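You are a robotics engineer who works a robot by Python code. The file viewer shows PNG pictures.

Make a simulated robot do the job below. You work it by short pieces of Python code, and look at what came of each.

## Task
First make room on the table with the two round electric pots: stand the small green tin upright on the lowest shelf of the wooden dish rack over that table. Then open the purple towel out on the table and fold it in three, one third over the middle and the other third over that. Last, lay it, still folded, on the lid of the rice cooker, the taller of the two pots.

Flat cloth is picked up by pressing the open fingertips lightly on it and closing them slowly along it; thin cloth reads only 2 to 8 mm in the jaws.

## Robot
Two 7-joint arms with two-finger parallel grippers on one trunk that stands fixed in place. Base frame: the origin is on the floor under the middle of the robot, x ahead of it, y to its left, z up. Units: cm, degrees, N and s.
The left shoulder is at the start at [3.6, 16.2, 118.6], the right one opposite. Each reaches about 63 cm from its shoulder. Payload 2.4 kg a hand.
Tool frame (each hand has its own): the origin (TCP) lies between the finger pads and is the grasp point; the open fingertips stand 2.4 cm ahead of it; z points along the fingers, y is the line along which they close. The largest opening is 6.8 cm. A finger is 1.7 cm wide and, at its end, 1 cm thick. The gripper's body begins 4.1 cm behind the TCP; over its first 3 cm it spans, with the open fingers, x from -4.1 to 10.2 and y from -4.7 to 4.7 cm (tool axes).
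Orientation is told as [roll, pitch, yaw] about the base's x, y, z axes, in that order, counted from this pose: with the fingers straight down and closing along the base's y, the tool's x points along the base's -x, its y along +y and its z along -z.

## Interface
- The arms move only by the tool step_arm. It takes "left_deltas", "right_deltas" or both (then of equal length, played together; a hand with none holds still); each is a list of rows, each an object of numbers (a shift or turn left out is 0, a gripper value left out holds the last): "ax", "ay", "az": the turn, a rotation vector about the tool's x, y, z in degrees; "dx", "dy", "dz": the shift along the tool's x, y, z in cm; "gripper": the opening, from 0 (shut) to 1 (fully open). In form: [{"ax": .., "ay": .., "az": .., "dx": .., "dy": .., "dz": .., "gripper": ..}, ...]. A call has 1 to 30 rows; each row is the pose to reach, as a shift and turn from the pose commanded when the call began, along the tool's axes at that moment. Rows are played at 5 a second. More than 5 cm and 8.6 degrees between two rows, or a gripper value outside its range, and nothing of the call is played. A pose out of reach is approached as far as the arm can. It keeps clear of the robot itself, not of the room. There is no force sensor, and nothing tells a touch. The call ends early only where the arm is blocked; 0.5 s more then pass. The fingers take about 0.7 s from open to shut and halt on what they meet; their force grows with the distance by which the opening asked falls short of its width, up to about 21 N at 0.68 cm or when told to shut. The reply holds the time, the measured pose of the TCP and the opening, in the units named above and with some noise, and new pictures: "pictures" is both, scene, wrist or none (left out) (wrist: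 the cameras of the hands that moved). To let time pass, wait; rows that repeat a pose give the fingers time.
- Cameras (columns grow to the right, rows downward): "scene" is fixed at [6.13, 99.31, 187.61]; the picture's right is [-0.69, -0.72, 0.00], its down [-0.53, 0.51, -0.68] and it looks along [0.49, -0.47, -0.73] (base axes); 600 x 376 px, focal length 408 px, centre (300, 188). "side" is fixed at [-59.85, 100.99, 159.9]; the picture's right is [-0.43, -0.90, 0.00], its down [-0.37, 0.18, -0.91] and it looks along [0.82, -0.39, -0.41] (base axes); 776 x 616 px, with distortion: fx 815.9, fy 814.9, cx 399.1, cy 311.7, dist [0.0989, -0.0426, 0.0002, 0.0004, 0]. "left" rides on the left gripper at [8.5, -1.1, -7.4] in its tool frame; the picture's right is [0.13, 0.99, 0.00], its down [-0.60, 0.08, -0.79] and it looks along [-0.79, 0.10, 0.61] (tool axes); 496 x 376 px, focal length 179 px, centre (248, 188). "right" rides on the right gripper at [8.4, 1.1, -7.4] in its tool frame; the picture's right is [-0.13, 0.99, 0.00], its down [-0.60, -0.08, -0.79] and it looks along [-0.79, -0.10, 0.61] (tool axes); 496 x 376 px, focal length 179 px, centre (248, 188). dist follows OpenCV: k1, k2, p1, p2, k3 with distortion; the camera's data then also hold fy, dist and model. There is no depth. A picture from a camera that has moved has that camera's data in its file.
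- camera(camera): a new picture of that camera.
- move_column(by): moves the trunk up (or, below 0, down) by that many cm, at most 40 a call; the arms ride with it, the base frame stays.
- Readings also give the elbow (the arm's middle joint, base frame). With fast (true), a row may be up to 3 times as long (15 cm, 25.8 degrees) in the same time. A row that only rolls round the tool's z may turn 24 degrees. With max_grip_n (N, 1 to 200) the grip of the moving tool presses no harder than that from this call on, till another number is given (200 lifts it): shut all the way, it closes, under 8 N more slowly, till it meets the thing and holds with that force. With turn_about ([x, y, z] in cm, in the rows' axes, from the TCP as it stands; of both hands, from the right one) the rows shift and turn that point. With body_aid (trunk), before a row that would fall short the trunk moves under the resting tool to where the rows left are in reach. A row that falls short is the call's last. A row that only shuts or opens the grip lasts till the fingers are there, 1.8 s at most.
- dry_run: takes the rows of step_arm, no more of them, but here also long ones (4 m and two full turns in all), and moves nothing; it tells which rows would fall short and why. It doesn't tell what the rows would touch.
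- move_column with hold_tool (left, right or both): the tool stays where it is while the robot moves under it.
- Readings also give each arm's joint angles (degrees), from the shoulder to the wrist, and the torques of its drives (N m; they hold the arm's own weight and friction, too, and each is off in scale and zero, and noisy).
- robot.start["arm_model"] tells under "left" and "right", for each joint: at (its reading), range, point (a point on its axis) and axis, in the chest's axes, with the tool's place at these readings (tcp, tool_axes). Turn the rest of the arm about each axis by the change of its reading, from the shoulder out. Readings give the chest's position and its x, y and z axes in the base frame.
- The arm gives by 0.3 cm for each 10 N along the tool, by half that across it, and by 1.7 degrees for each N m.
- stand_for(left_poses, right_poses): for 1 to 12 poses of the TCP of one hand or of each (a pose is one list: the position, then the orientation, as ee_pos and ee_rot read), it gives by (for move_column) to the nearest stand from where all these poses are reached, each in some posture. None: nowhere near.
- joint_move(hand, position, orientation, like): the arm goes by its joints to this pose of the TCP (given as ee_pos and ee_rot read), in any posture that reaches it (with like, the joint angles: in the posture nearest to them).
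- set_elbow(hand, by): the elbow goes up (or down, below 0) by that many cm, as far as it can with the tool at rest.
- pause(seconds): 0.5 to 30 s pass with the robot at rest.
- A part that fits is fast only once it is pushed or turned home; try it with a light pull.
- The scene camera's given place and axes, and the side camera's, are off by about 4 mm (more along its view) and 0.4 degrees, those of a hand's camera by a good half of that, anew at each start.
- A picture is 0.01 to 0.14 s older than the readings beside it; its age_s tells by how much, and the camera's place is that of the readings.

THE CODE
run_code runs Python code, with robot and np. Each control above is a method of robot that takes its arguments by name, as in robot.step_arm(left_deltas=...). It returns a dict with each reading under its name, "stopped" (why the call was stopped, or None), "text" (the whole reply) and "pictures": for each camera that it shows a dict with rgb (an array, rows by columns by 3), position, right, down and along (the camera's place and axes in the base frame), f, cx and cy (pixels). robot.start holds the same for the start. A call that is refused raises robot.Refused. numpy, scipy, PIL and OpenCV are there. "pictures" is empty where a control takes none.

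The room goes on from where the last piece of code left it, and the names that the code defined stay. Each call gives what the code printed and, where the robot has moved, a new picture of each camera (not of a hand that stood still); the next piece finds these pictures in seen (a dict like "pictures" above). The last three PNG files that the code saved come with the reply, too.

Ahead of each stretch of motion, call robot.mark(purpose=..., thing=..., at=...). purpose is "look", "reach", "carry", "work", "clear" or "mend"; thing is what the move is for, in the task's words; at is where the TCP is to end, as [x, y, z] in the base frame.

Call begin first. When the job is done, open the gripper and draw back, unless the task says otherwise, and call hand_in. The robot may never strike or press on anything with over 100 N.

Request:
begin()

```text
The code runs in /workdir/runs/start0.
clock: 0.0
left_ee_pos: [21.58, 24.63, 131.23]
left_ee_rot: [-0.1, 0.2, 0.0]
left_gripper_width: 6.81
left_joint angles: [10.2, 134.4, 33.2, 94.4, -36.2, 115.3, -151.2]
left_joint torques: [1.9, 5.04, 2.57, -2.7, 0.05, 0.0, 0.06]
left_elbow: [3.62, 32.22, 136.52]
right_ee_pos: [27.49, 3.51, 132.33]
right_ee_rot: [0.1, 0.0, -0.1]
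right_gripper_width: 6.77
right_joint angles: [147.3, -0.1, -92.7, 55.9, -41.0, 115.0, -113.6]
right_joint torques: [6.01, 2.0, 1.29, -1.33, -0.03, 0.05, 0.03]
right_elbow: [17.67, -13.46, 137.8]
trunk travel left (down, up): [-40.0, 45.0]
chest position: [1.93, 0.21, 118.68]
chest axes: [[0.9978, -0.0003, -0.0664], [0.0002, 1.0, -0.0018], [0.0664, 0.0018, 0.9978]]
at 0 s; pictures: scene, right, left, side
```

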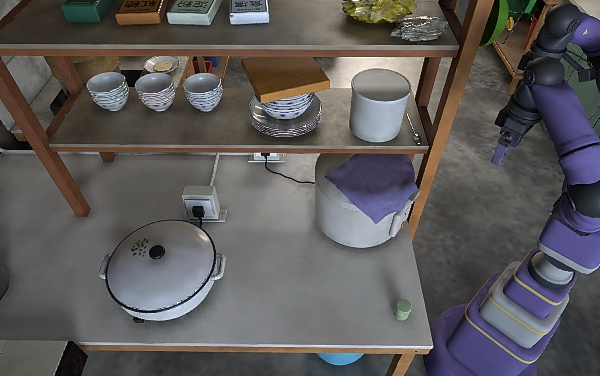

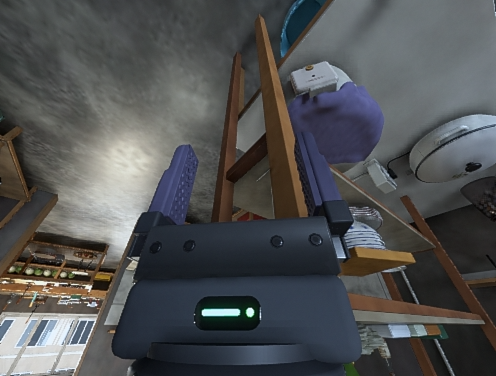

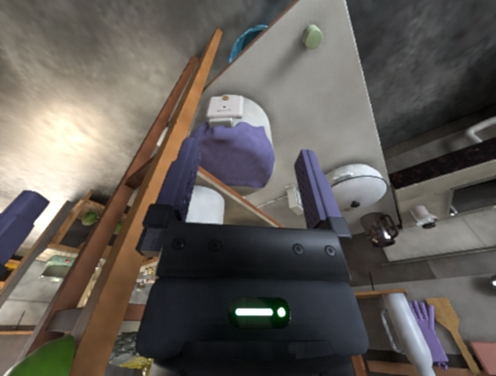

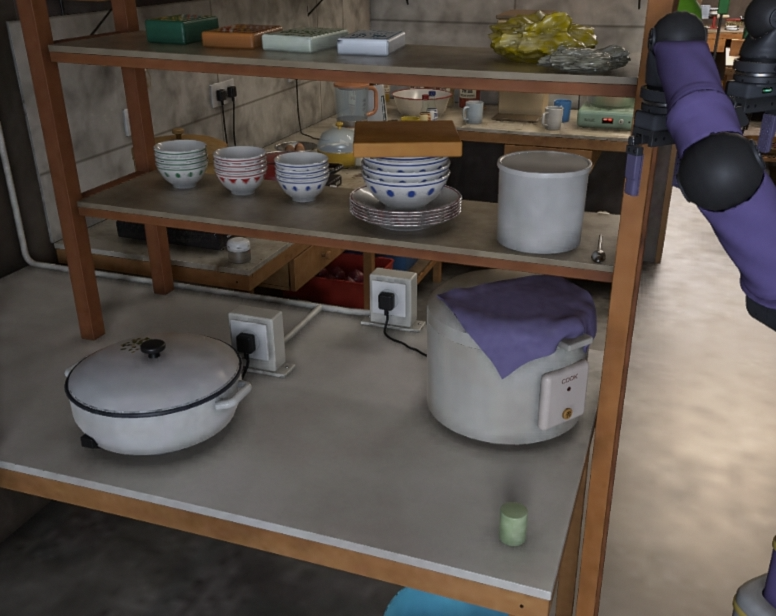

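```python
import numpy as np, cv2, json
from PIL import Image
print(robot.start.keys())
print(robot.start['text'])
print(robot.start['arm_model'])
for k,p in robot.start['pictures'].items():
    print(k,{a:(b if a!='rgb' else b.shape) for a,b in p.items()})
def save(p,name,scale=2,crop=None):
    im=p['rgb'] if isinstance(p,dict) else p
    if crop: im=im[crop[1]:crop[3],crop[0]:crop[2]]
    im=cv2.resize(np.ascontiguousarray(im),None,fx=scale,fy=scale,interpolation=cv2.INTER_CUBIC)
    Image.fromarray(im).save(name)
P0=robot.start['pictures']
save(P0['scene'],'scene.png',2.6)
save(P0['side'],'side.png',2)
save(P0['left'],'left.png',3)
print([m for m in dir(robot) if not m.startswith('_')])
```

```text
dict_keys(['stopped', 'text', 'clock', 'left_ee_pos', 'left_ee_rot', 'left_gripper_width', 'left_joint angles', 'left_joint torques', 'left_elbow', 'right_ee_pos', 'right_ee_rot', 'right_gripper_width', 'right_joint angles', 'right_joint torques', 'right_elbow', 'trunk travel left (down, up)', 'chest position', 'chest axes', 'pictures', 'arm_model'])
clock: 0.0
left_ee_pos: [21.58, 24.63, 131.23]
left_ee_rot: [-0.1, 0.2, 0.0]
left_gripper_width: 6.81
left_joint angles: [10.2, 134.4, 33.2, 94.4, -36.2, 115.3, -151.2]
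left_joint torques: [1.9, 5.04, 2.57, -2.7, 0.05, 0.0, 0.06]
left_elbow: [3.62, 32.22, 136.52]
right_ee_pos: [27.49, 3.51, 132.33]
right_ee_rot: [0.1, 0.0, -0.1]
right_gripper_width: 6.77
right_joint angles: [147.3, -0.1, -92.7, 55.9, -41.0, 115.0, -113.6]
right_joint torques: [6.01, 2.0, 1.29, -1.33, -0.03, 0.05, 0.03]
right_elbow: [17.67, -13.46, 137.8]
trunk travel left (down, up): [-40.0, 45.0]
chest position: [1.93, 0.21, 118.68]
chest axes: [[0.9978, -0.0003, -0.0664], [0.0002, 1.0, -0.0018], [0.0664, 0.0018, 0.9978]]
{'left': {'at': [10.15, 134.45, 33.18, 94.36, -36.15, 115.32, -151.17], 'range': [[-66.0, 170.0], [-23.0, 147.0], [-147.0, 147.0], [2.0, 144.0], [-164.0, 164.0], [-115.0, 115.0], [-172.0, 172.0]], 'point': [[1.61, 9.89, 0.03], [1.61, 16.01, 0.04], [0.71, 21.12, 5.0], [0.57, 32.05, 17.95], [5.77, 30.74, 23.25], [17.19, 24.18, 30.46], [17.57, 24.19, 24.97]], 'axis': [[0.0001, -1.0, -0.0018], [0.9838, -0.0002, 0.1795], [0.1258, -0.7126, -0.6902], [0.6456, 0.5871, -0.4885], [-0.7607, 0.4372, -0.4798], [0.4811, 0.876, 0.0355], [-0.0687, -0.0027, 0.9976]], 'slides': [False, False, False, False, False, False, False], 'tcp': [18.33, 24.22, 13.9], 'tool_axes': [[-0.9976, 0.0002, -0.0687], [0.0, 1.0, 0.0027], [0.0687, 0.0027, -0.9976]]}, 'right': {'at': [147.31, -0.15, -92.66, 55.94, -40.95, 115.0, -113.57], 'range': [[-66.0, 170.0], [-23.0, 147.0], [-147.0, 147.0], [2.0, 144.0], [-164.0, 164.0], [-115.0, 115.0], [-172.0, 172.0]], 'point': [[1.61, -10.33, -0.01], [1.61, -16.44, -0.02], [5.47, -16.43, 6.04], [14.56, -13.8, 20.09], [18.02, -9.41, 25.15], [23.01, 3.02, 31.92], [23.39, 3.05, 26.44]], 'axis': [[0.0001, -1.0, -0.0018], [0.8434, 0.0011, -0.5373], [0.5373, 0.0011, 0.8434], [-0.8425, 0.0454, 0.5368], [0.3322, 0.8282, 0.4513], [-0.9143, 0.4004, -0.0619],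 [0.0698, 0.0054, -0.9975]], 'slides': [False, False, False, False, False, False, False], 'tcp': [24.17, 3.11, 15.36], 'tool_axes': [[-0.9976, 0.0005, -0.0698], [0.0001, 1.0, 0.0054], [0.0698, 0.0054, -0.9975]]}}
scene {'position': array([  6.13,  99.31, 187.61]), 'right': array([-0.6892, -0.7246,  0.    ]), 'down': array([-0.5324,  0.5064, -0.6783]), 'along': array([ 0.4915, -0.4675, -0.7348]), 'f': 408.5, 'cx': 300.0, 'cy': 188.0, 'age_s': 0.032, 'rgb': (376, 600, 3)}
right {'position': array([ 19.03,   4.81, 139.92]), 'right': array([0.1298, 0.9915, 0.0012]), 'down': array([ 0.603 , -0.08  ,  0.7937]), 'along': array([ 0.7871, -0.1023, -0.6083]), 'f': 179.2, 'cx': 248.0, 'cy': 188.0, 'age_s': 0.043, 'rgb': (376, 496, 3)}
left {'position': array([ 13.09,  23.77, 138.56]), 'right': array([-0.1269,  0.9919, -0.0016]), 'down': array([0.604 , 0.0786, 0.7931]), 'along': array([ 0.7868,  0.0997, -0.6092]), 'f': 179.2, 'cx': 248.0, 'cy': 188.0, 'age_s': 0.032, 'rgb': (376, 496, 3)}
side {'position': array([-59.85, 100.99, 159.9 ]), 'right': array([-0.4288, -0.9034,  0.    ]), 'down': array([-0.3744,  0.1777, -0.9101]), 'along': array([ 0.8222, -0.3903, -0.4144]), 'f': 815.9, 'cx': 399.1, 'cy': 311.7, 'fy': 814.9, 'dist': array([ 0.0989, -0.0426,  0.0002,  0.0004,  0.    ]), 'model': 'radial', 'age_s': 0.044, 'rgb': (616, 776, 3)}
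['Refused', 'start']
at 0 s; pictures: scene.png, side.png, left.png
```

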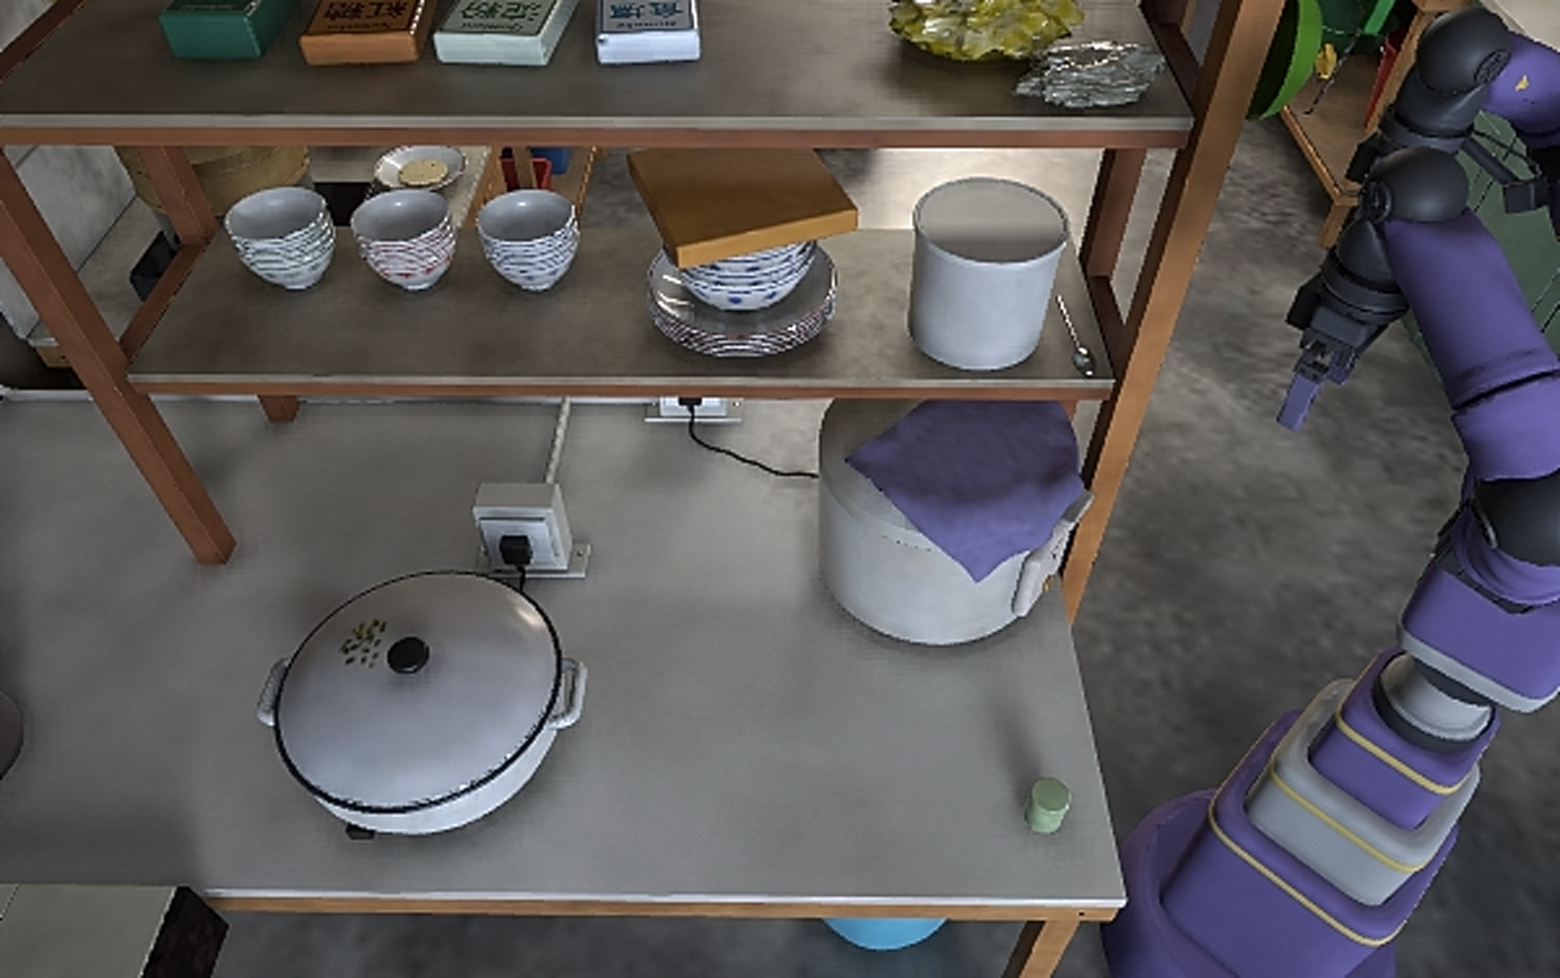

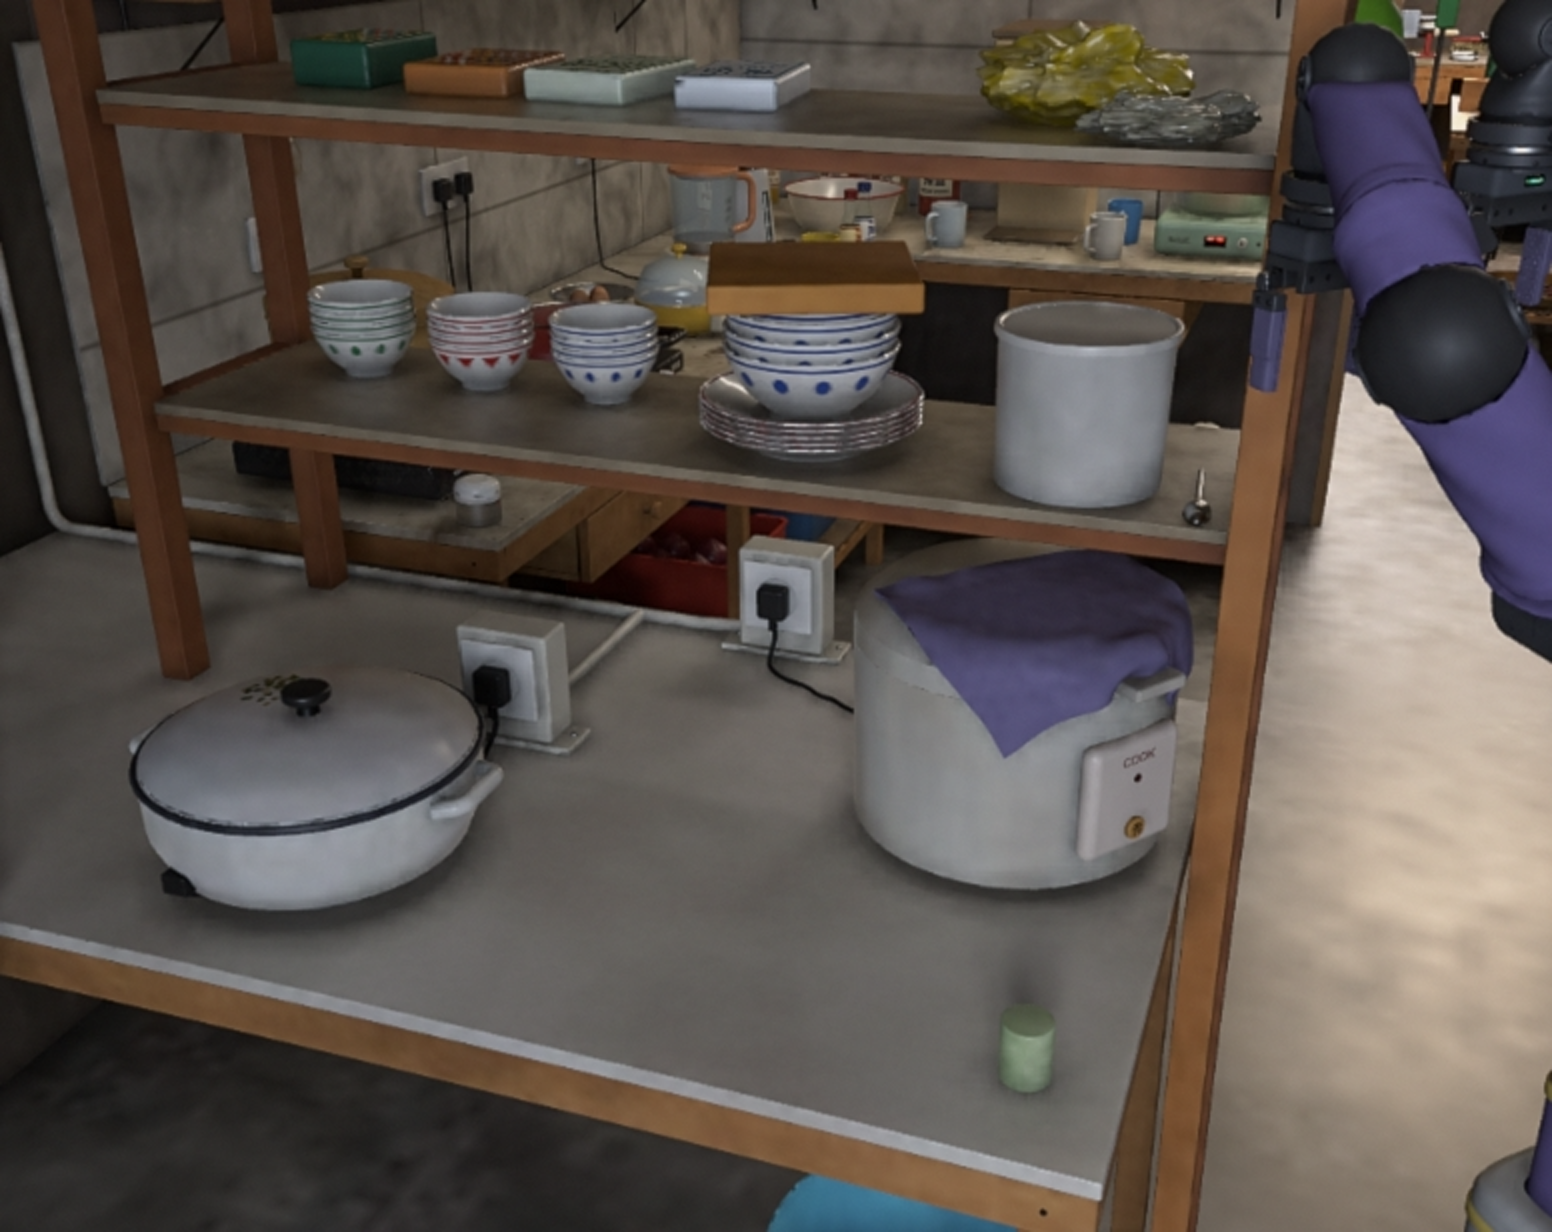

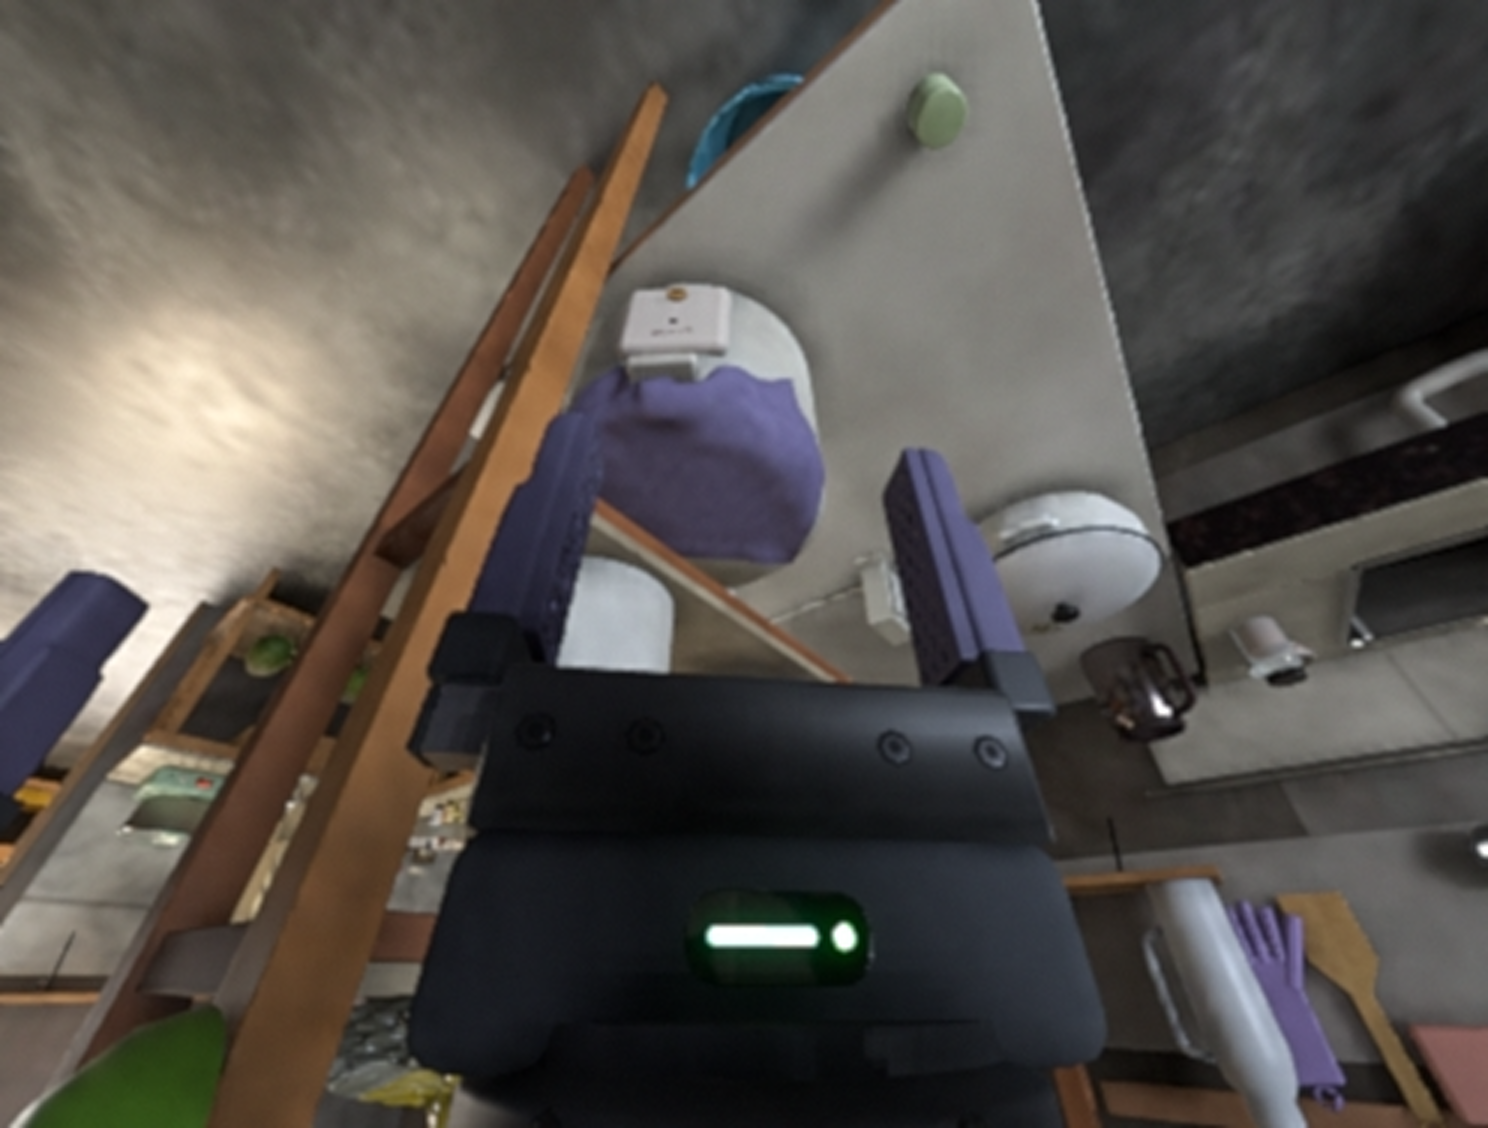

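```python
from scipy.spatial.transform import Rotation as Rot
def ray(p,u,v):
    f=p['f']; fy=p.get('fy',f)
    if 'dist' in p:
        K=np.array([[f,0,p['cx']],[0,fy,p['cy']],[0,0,1]])
        x,y=cv2.undistortPoints(np.array([[[u,v]]],float),K,np.array(p['dist'],float))[0,0]
    else: x,y=(u-p['cx'])/f,(v-p['cy'])/fy
    d=x*np.array(p['right'])+y*np.array(p['down'])+np.array(p['along'])
    return np.array(p['position'],float),d/np.linalg.norm(d)
def proj(p,X):
    X=np.atleast_2d(np.array(X,float))-p['position']
    c=np.stack([X@p['right'],X@p['down'],X@p['along']],1)
    x=c[:,0]/c[:,2];y=c[:,1]/c[:,2]
    if 'dist' in p:
        k1,k2,p1,p2,k3=p['dist'];r2=x*x+y*y;g=1+k1*r2+k2*r2**2+k3*r2**3
        x,y=x*g+2*p1*x*y+p2*(r2+2*x*x),y*g+p1*(r2+2*y*y)+2*p2*x*y
    return np.stack([p['cx']+p['f']*x,p['cy']+p.get('fy',p['f'])*y],1)
def onz(p,u,v,z):
    o,d=ray(p,u,v);return o+d*(z-o[2])/d[2]
def tri(*obs):
    A=np.zeros((3,3));b=np.zeros(3);rs=[]
    for p,u,v in obs:
        o,d=ray(p,u,v);M=np.eye(3)-np.outer(d,d);A+=M;b+=M@o;rs.append((o,M))
    X=np.linalg.solve(A,b)
    return X.round(2),[round(float(np.linalg.norm(M@(X-o))),2) for o,M in rs]
np.set_printoptions(precision=2,suppress=True,linewidth=160)
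S,D,L,Rr=P0['scene'],P0['side'],P0['left'],P0['right']
def s(u,v,k=2.6): return (S,(u+.5)/k-.5,(v+.5)/k-.5)
def d(u,v,k=2): return (D,(u+.5)/k-.5,(v+.5)/k-.5)
def l(u,v,k=3): return (L,(u+.5)/k-.5,(v+.5)/k-.5)
print('table corner',tri(s(1125,900),d(1102,1186)))
print('tin top',tri(s(1050,795),d(1028,1021),l(941,113)))
print('tin top',tri(s(1050,795),d(1028,1021)))
print('knob',tri(s(408,653),d(306,690),l(1066,612)))
print('towel corner low',tri(s(977,581),d(1005,757),l(791,379)))
print('towel corner left',tri(s(846,460),d(876,591),l(795,562)))
print('shelf left front',tri(s(127,376),d(157,404)))
print('shelf right front',tri(s(1113,380),d(1226,535)))
print('shelf2 right front',tri(s(1192,117),d(1274,158)))
print('spoon',tri(s(1084,360),d(1196,512)))
print('post left foot',tri(s(226,563),d(190,679)))
print('cook button',tri(d(1134,827),l(676,294)))
save(S,'a.png',6,(290,120,450,270))
save(D,'b.png',5,(400,240,640,460))
save(Rr,'c.png',3)
```

```text
table corner (array([13.29, 41.91, 74.05]), [0.28, 0.28])
tin top (array([24.25, 41.61, 80.71]), [0.75, 0.26, 0.62])
tin top (array([25.16, 40.88, 79.68]), [0.22, 0.22])
knob (array([79.59, 84.13, 92.33]), [0.42, 0.32, 0.71])
towel corner low (array([44.11, 32.02, 91.21]), [0.71, 0.14, 0.59])
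towel corner left (array([ 61.98,  35.53, 100.34]), [0.61, 0.23, 0.6])
shelf left front (array([122.56,  90.01, 108.34]), [0.25, 0.25])
shelf right front (array([ 46.29,   8.77, 106.91]), [0.04, 0.04])
shelf2 right front (array([ 46.4 ,   8.66, 139.  ]), [0.04, 0.04])
spoon (array([ 50.16,   9.18, 107.8 ]), [0.02, 0.02])
post left foot (array([122.23,  91.46,  76.21]), [0.16, 0.16])
cook button (array([40.73, 20.1 , 82.79]), [0.08, 0.08])
at 0 s; pictures: a.png, b.png, c.png
```

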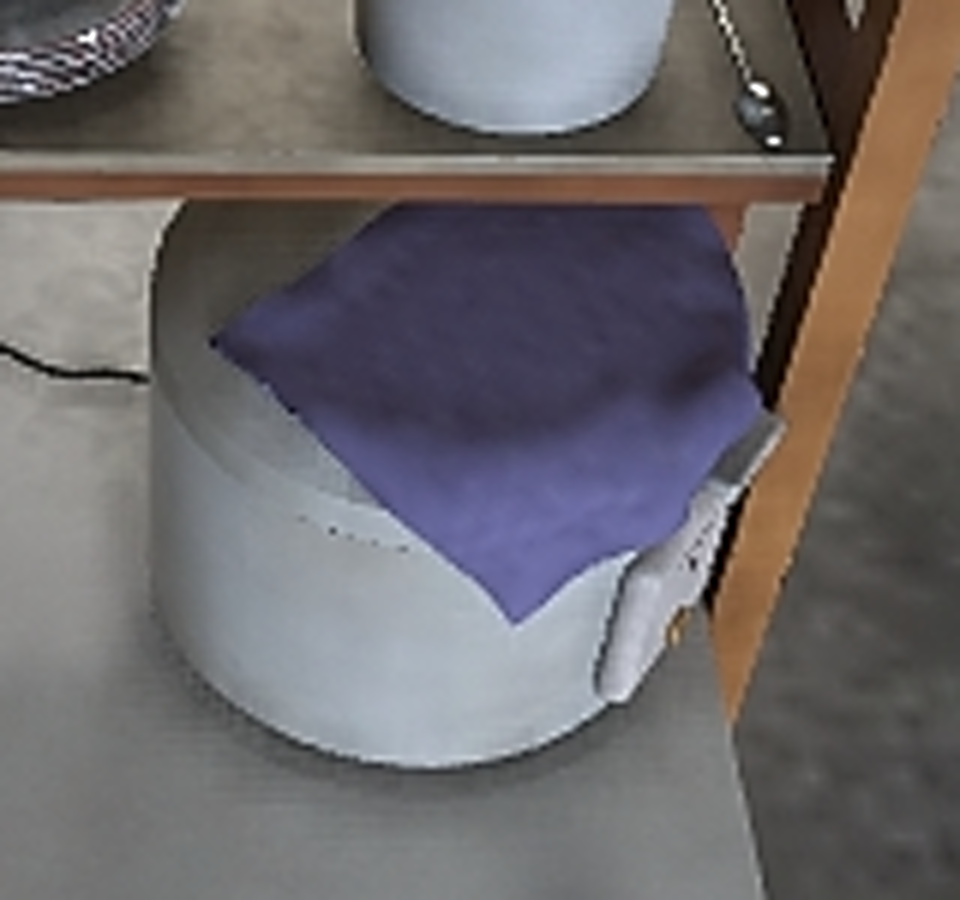

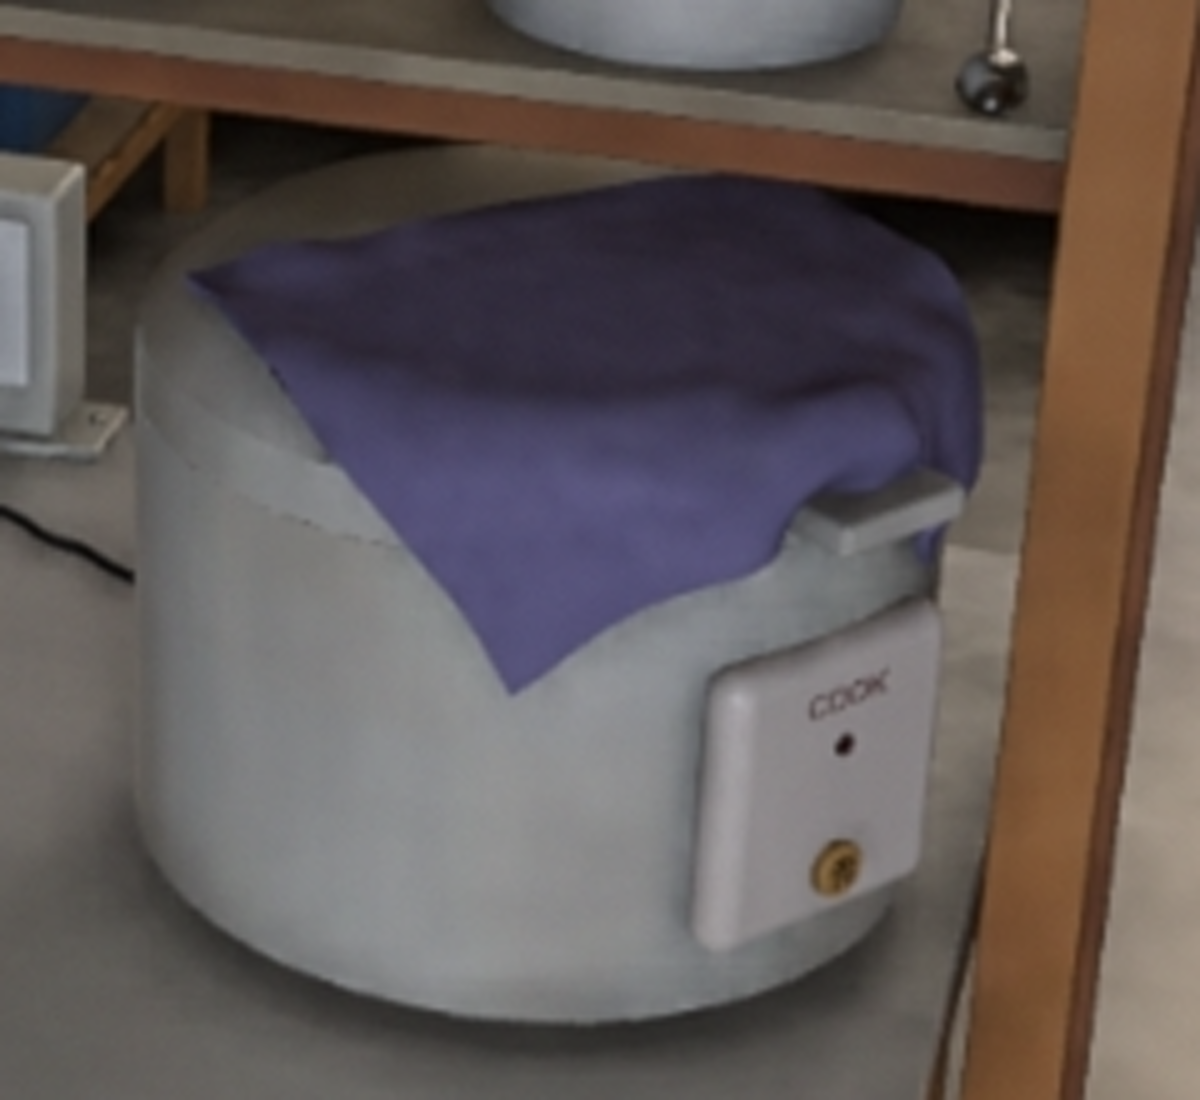

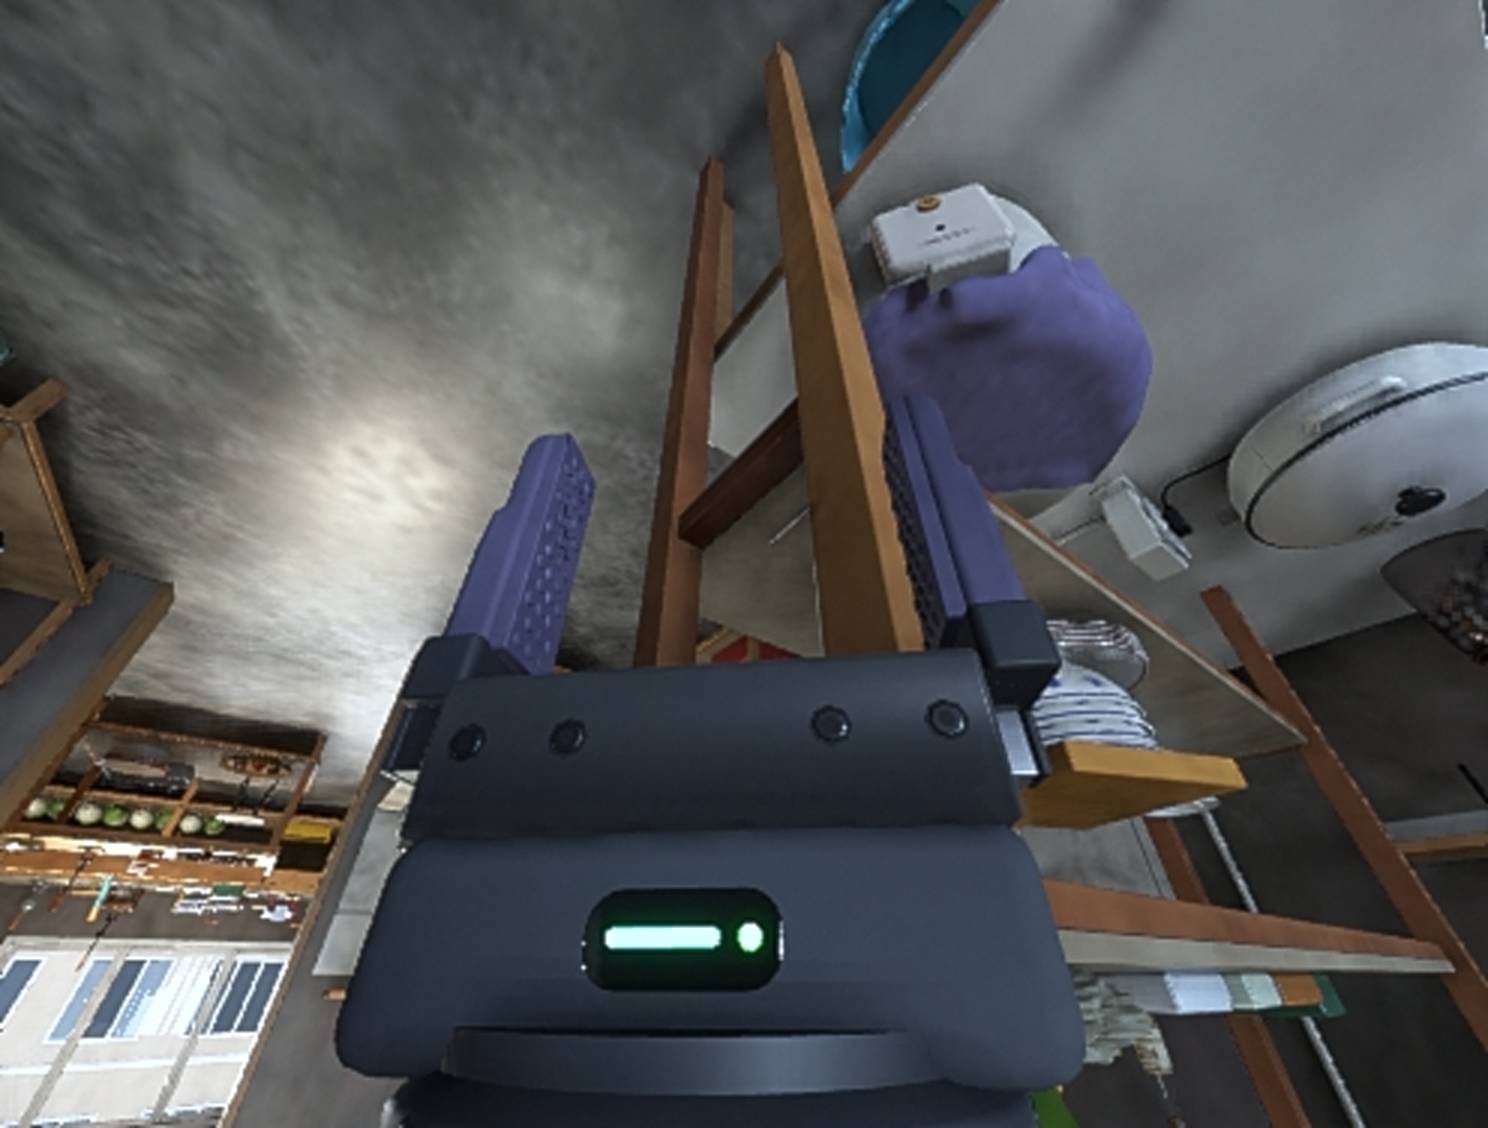

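```python
def avg(cam,n=6):
    ims=[];
    for i in range(n):
        r=robot.camera(camera=cam); p=r['pictures'][cam]; ims.append(p['rgb'].astype(float))
    p=dict(p); p['rgb']=np.clip(np.mean(ims,0),0,255).astype(np.uint8); return p
S=avg('scene');D=avg('side');L=avg('left');Rr=avg('right')
def zoom(p,name,crop,k=6,pts=None,grid=10,gam=1.0):
    x0,y0,x1,y1=crop
    im=p['rgb'][y0:y1,x0:x1]
    if gam!=1: im=(255*(im/255.)**gam).astype(np.uint8)
    im=cv2.resize(np.ascontiguousarray(im),None,fx=k,fy=k,interpolation=cv2.INTER_CUBIC)
    if grid:
        for x in range((x0//grid+1)*grid,x1,grid):
            X=int((x-x0+.5)*k); cv2.line(im,(X,0),(X,8),(255,255,0),1)
            if x%(2*grid)==0: cv2.putText(im,str(x),(X-12,20),0,.4,(255,255,0),1)
        for y in range((y0//grid+1)*grid,y1,grid):
            Y=int((y-y0+.5)*k); cv2.line(im,(0,Y),(8,Y),(255,255,0),1)
            if y%(2*grid)==0: cv2.putText(im,str(y),(10,Y+4),0,.4,(255,255,0),1)
    if pts is not None:
        for q in proj(p,pts):
            cv2.circle(im,(int((q[0]-x0+.5)*k),int((q[1]-y0+.5)*k)),2,(255,0,0),-1)
    if name: Image.fromarray(im).save(name)
    return im
zoom(S,'a.png',(300,200,460,376),7)
zoom(D,'b.png',(420,420,640,616),6)
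zoom(L,'c.png',(180,0,400,220),6)
print(L['position'],Rr['position'])
```

```text
[ 13.09  23.77 138.56] [ 19.03   4.81 139.92]
at 0 s; pictures: a.png, b.png, c.png
```

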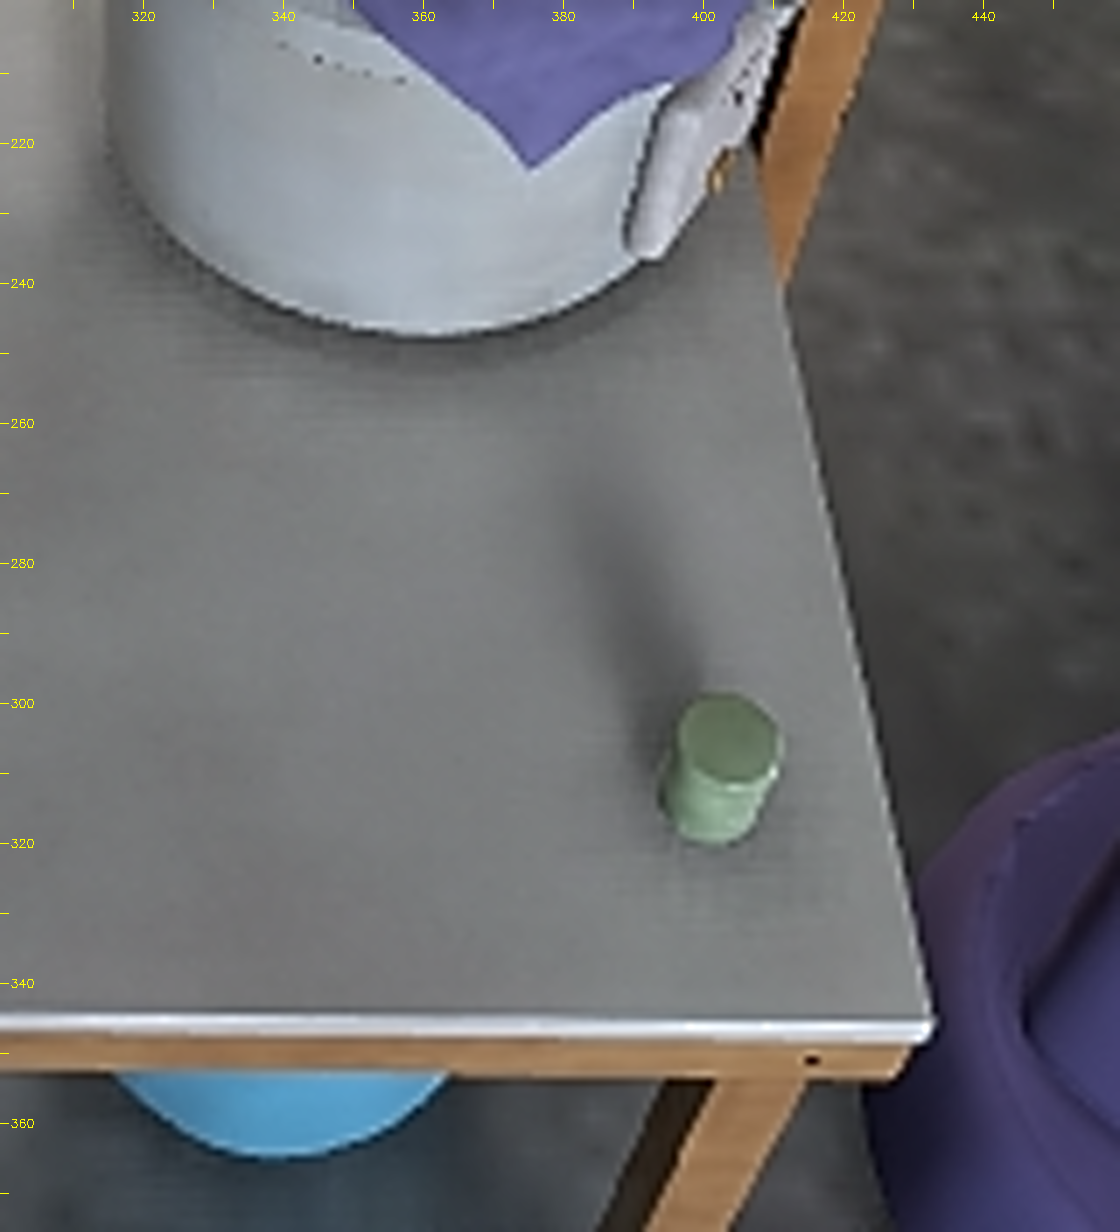

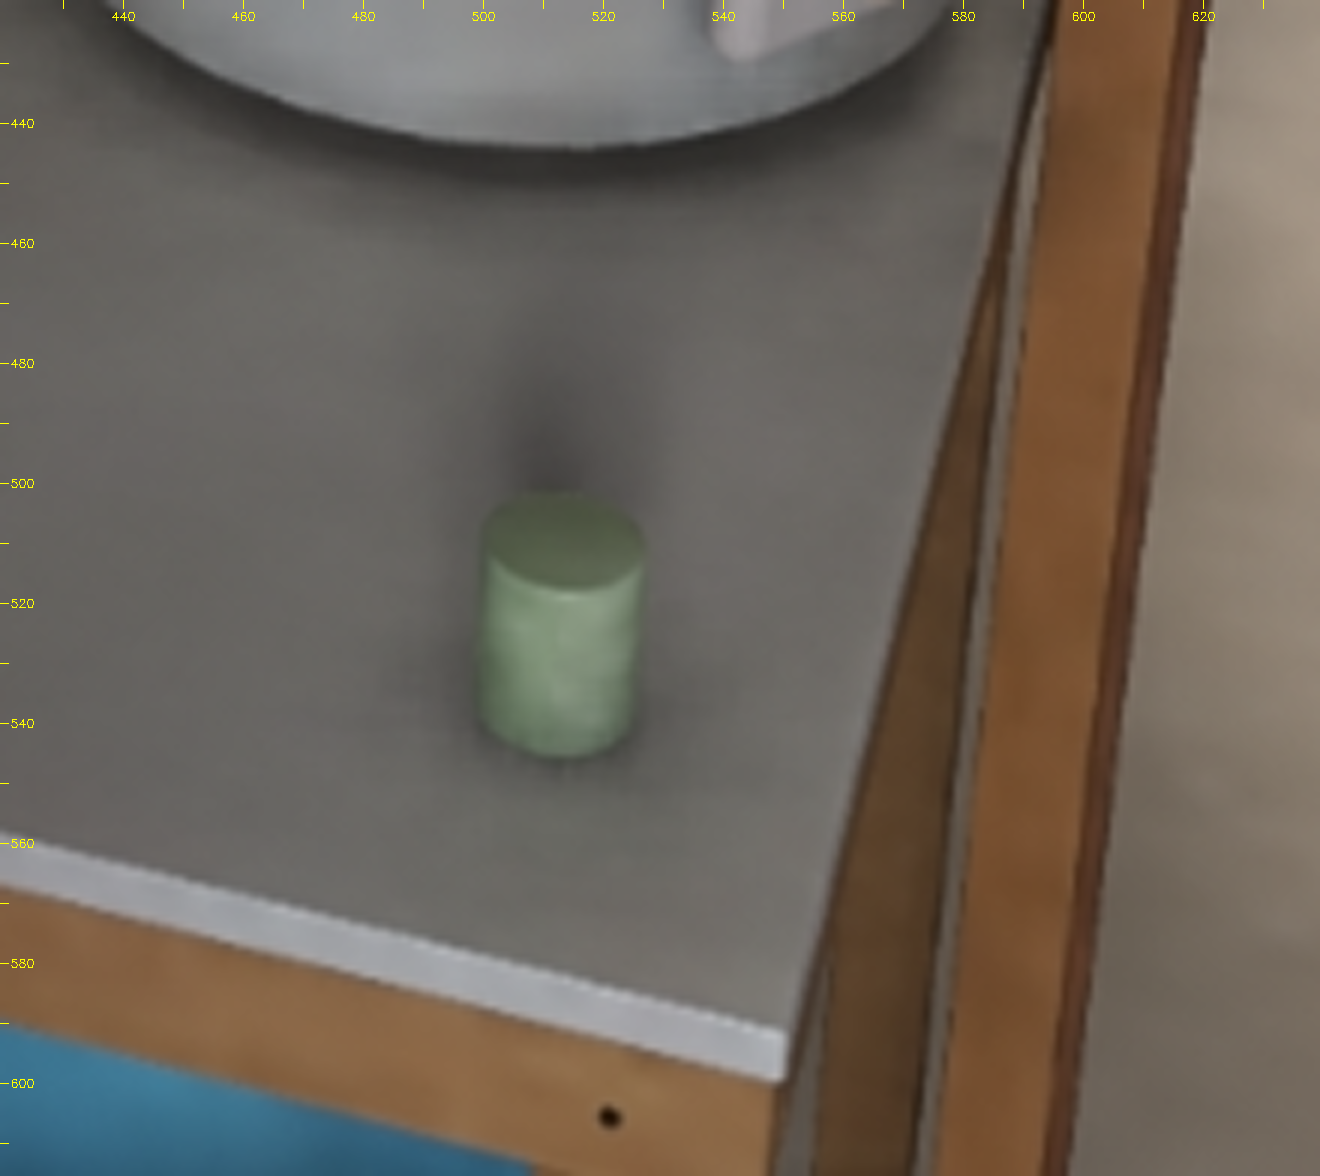

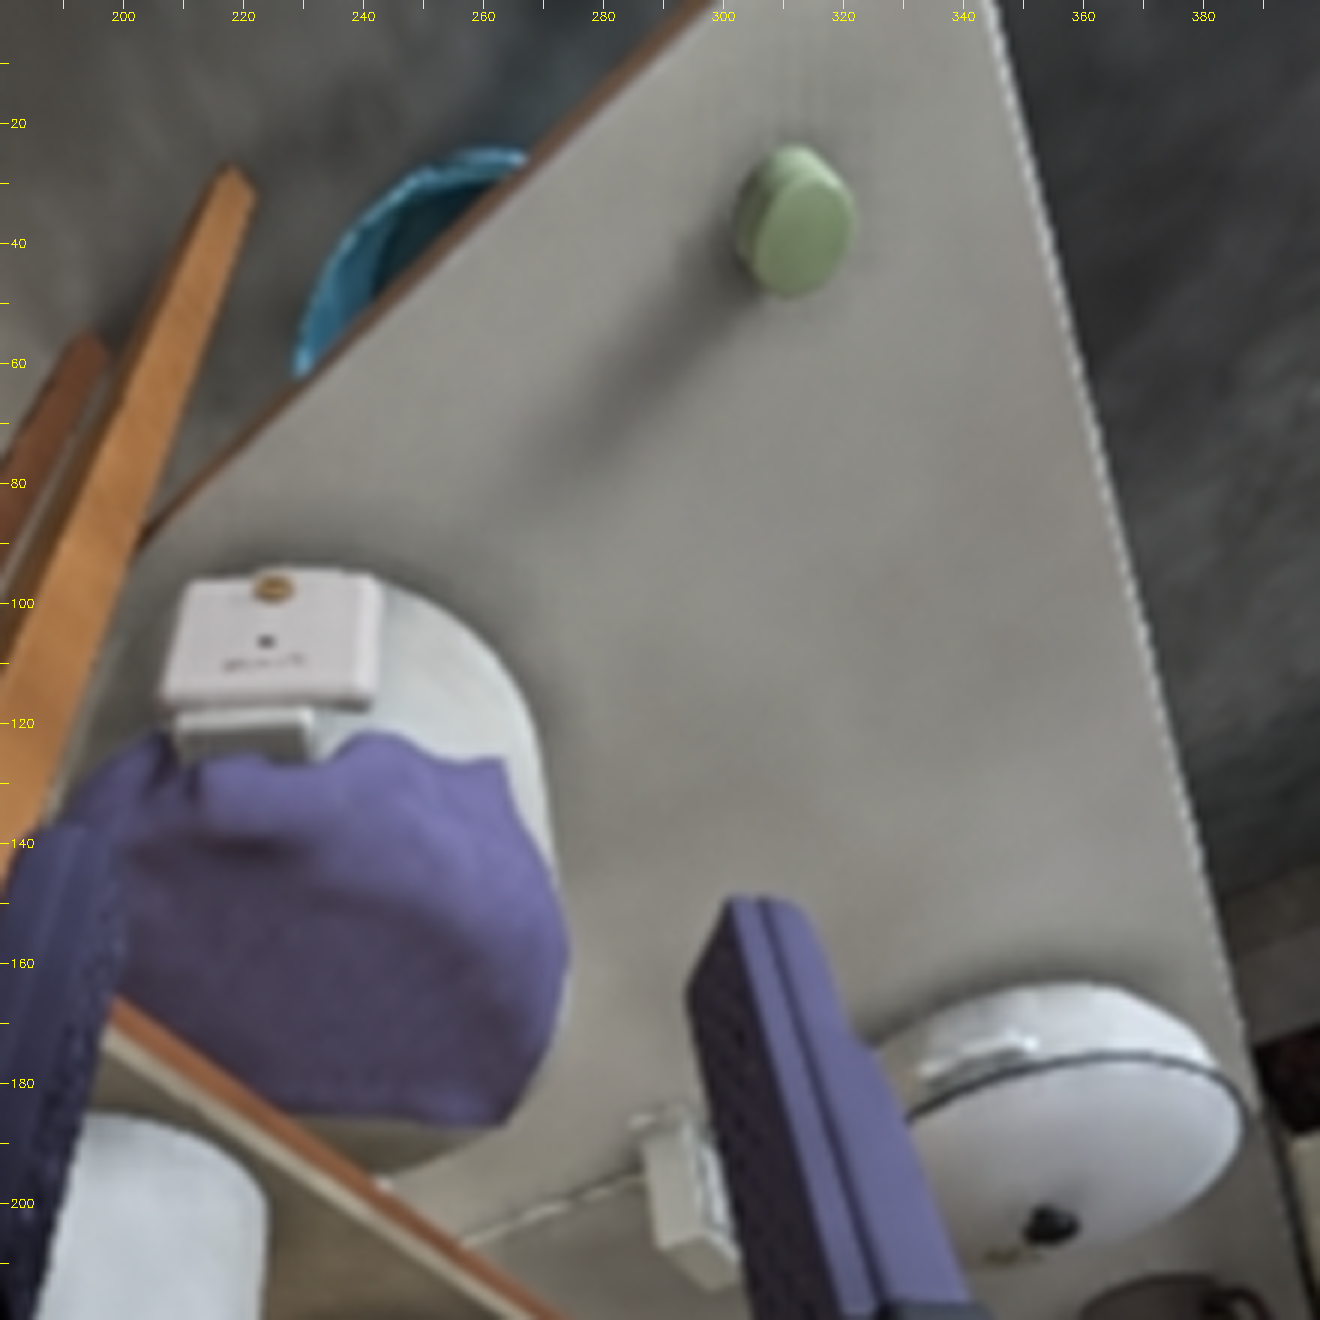

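```python
zoom(S,'a.png',(90,140,330,340),6)
zoom(D,'b.png',(50,260,430,470),4)
zoom(Rr,'c.png',(230,0,496,260),5,gam=.7)
```

```text
at 0 s; pictures: a.png, b.png, c.png
```

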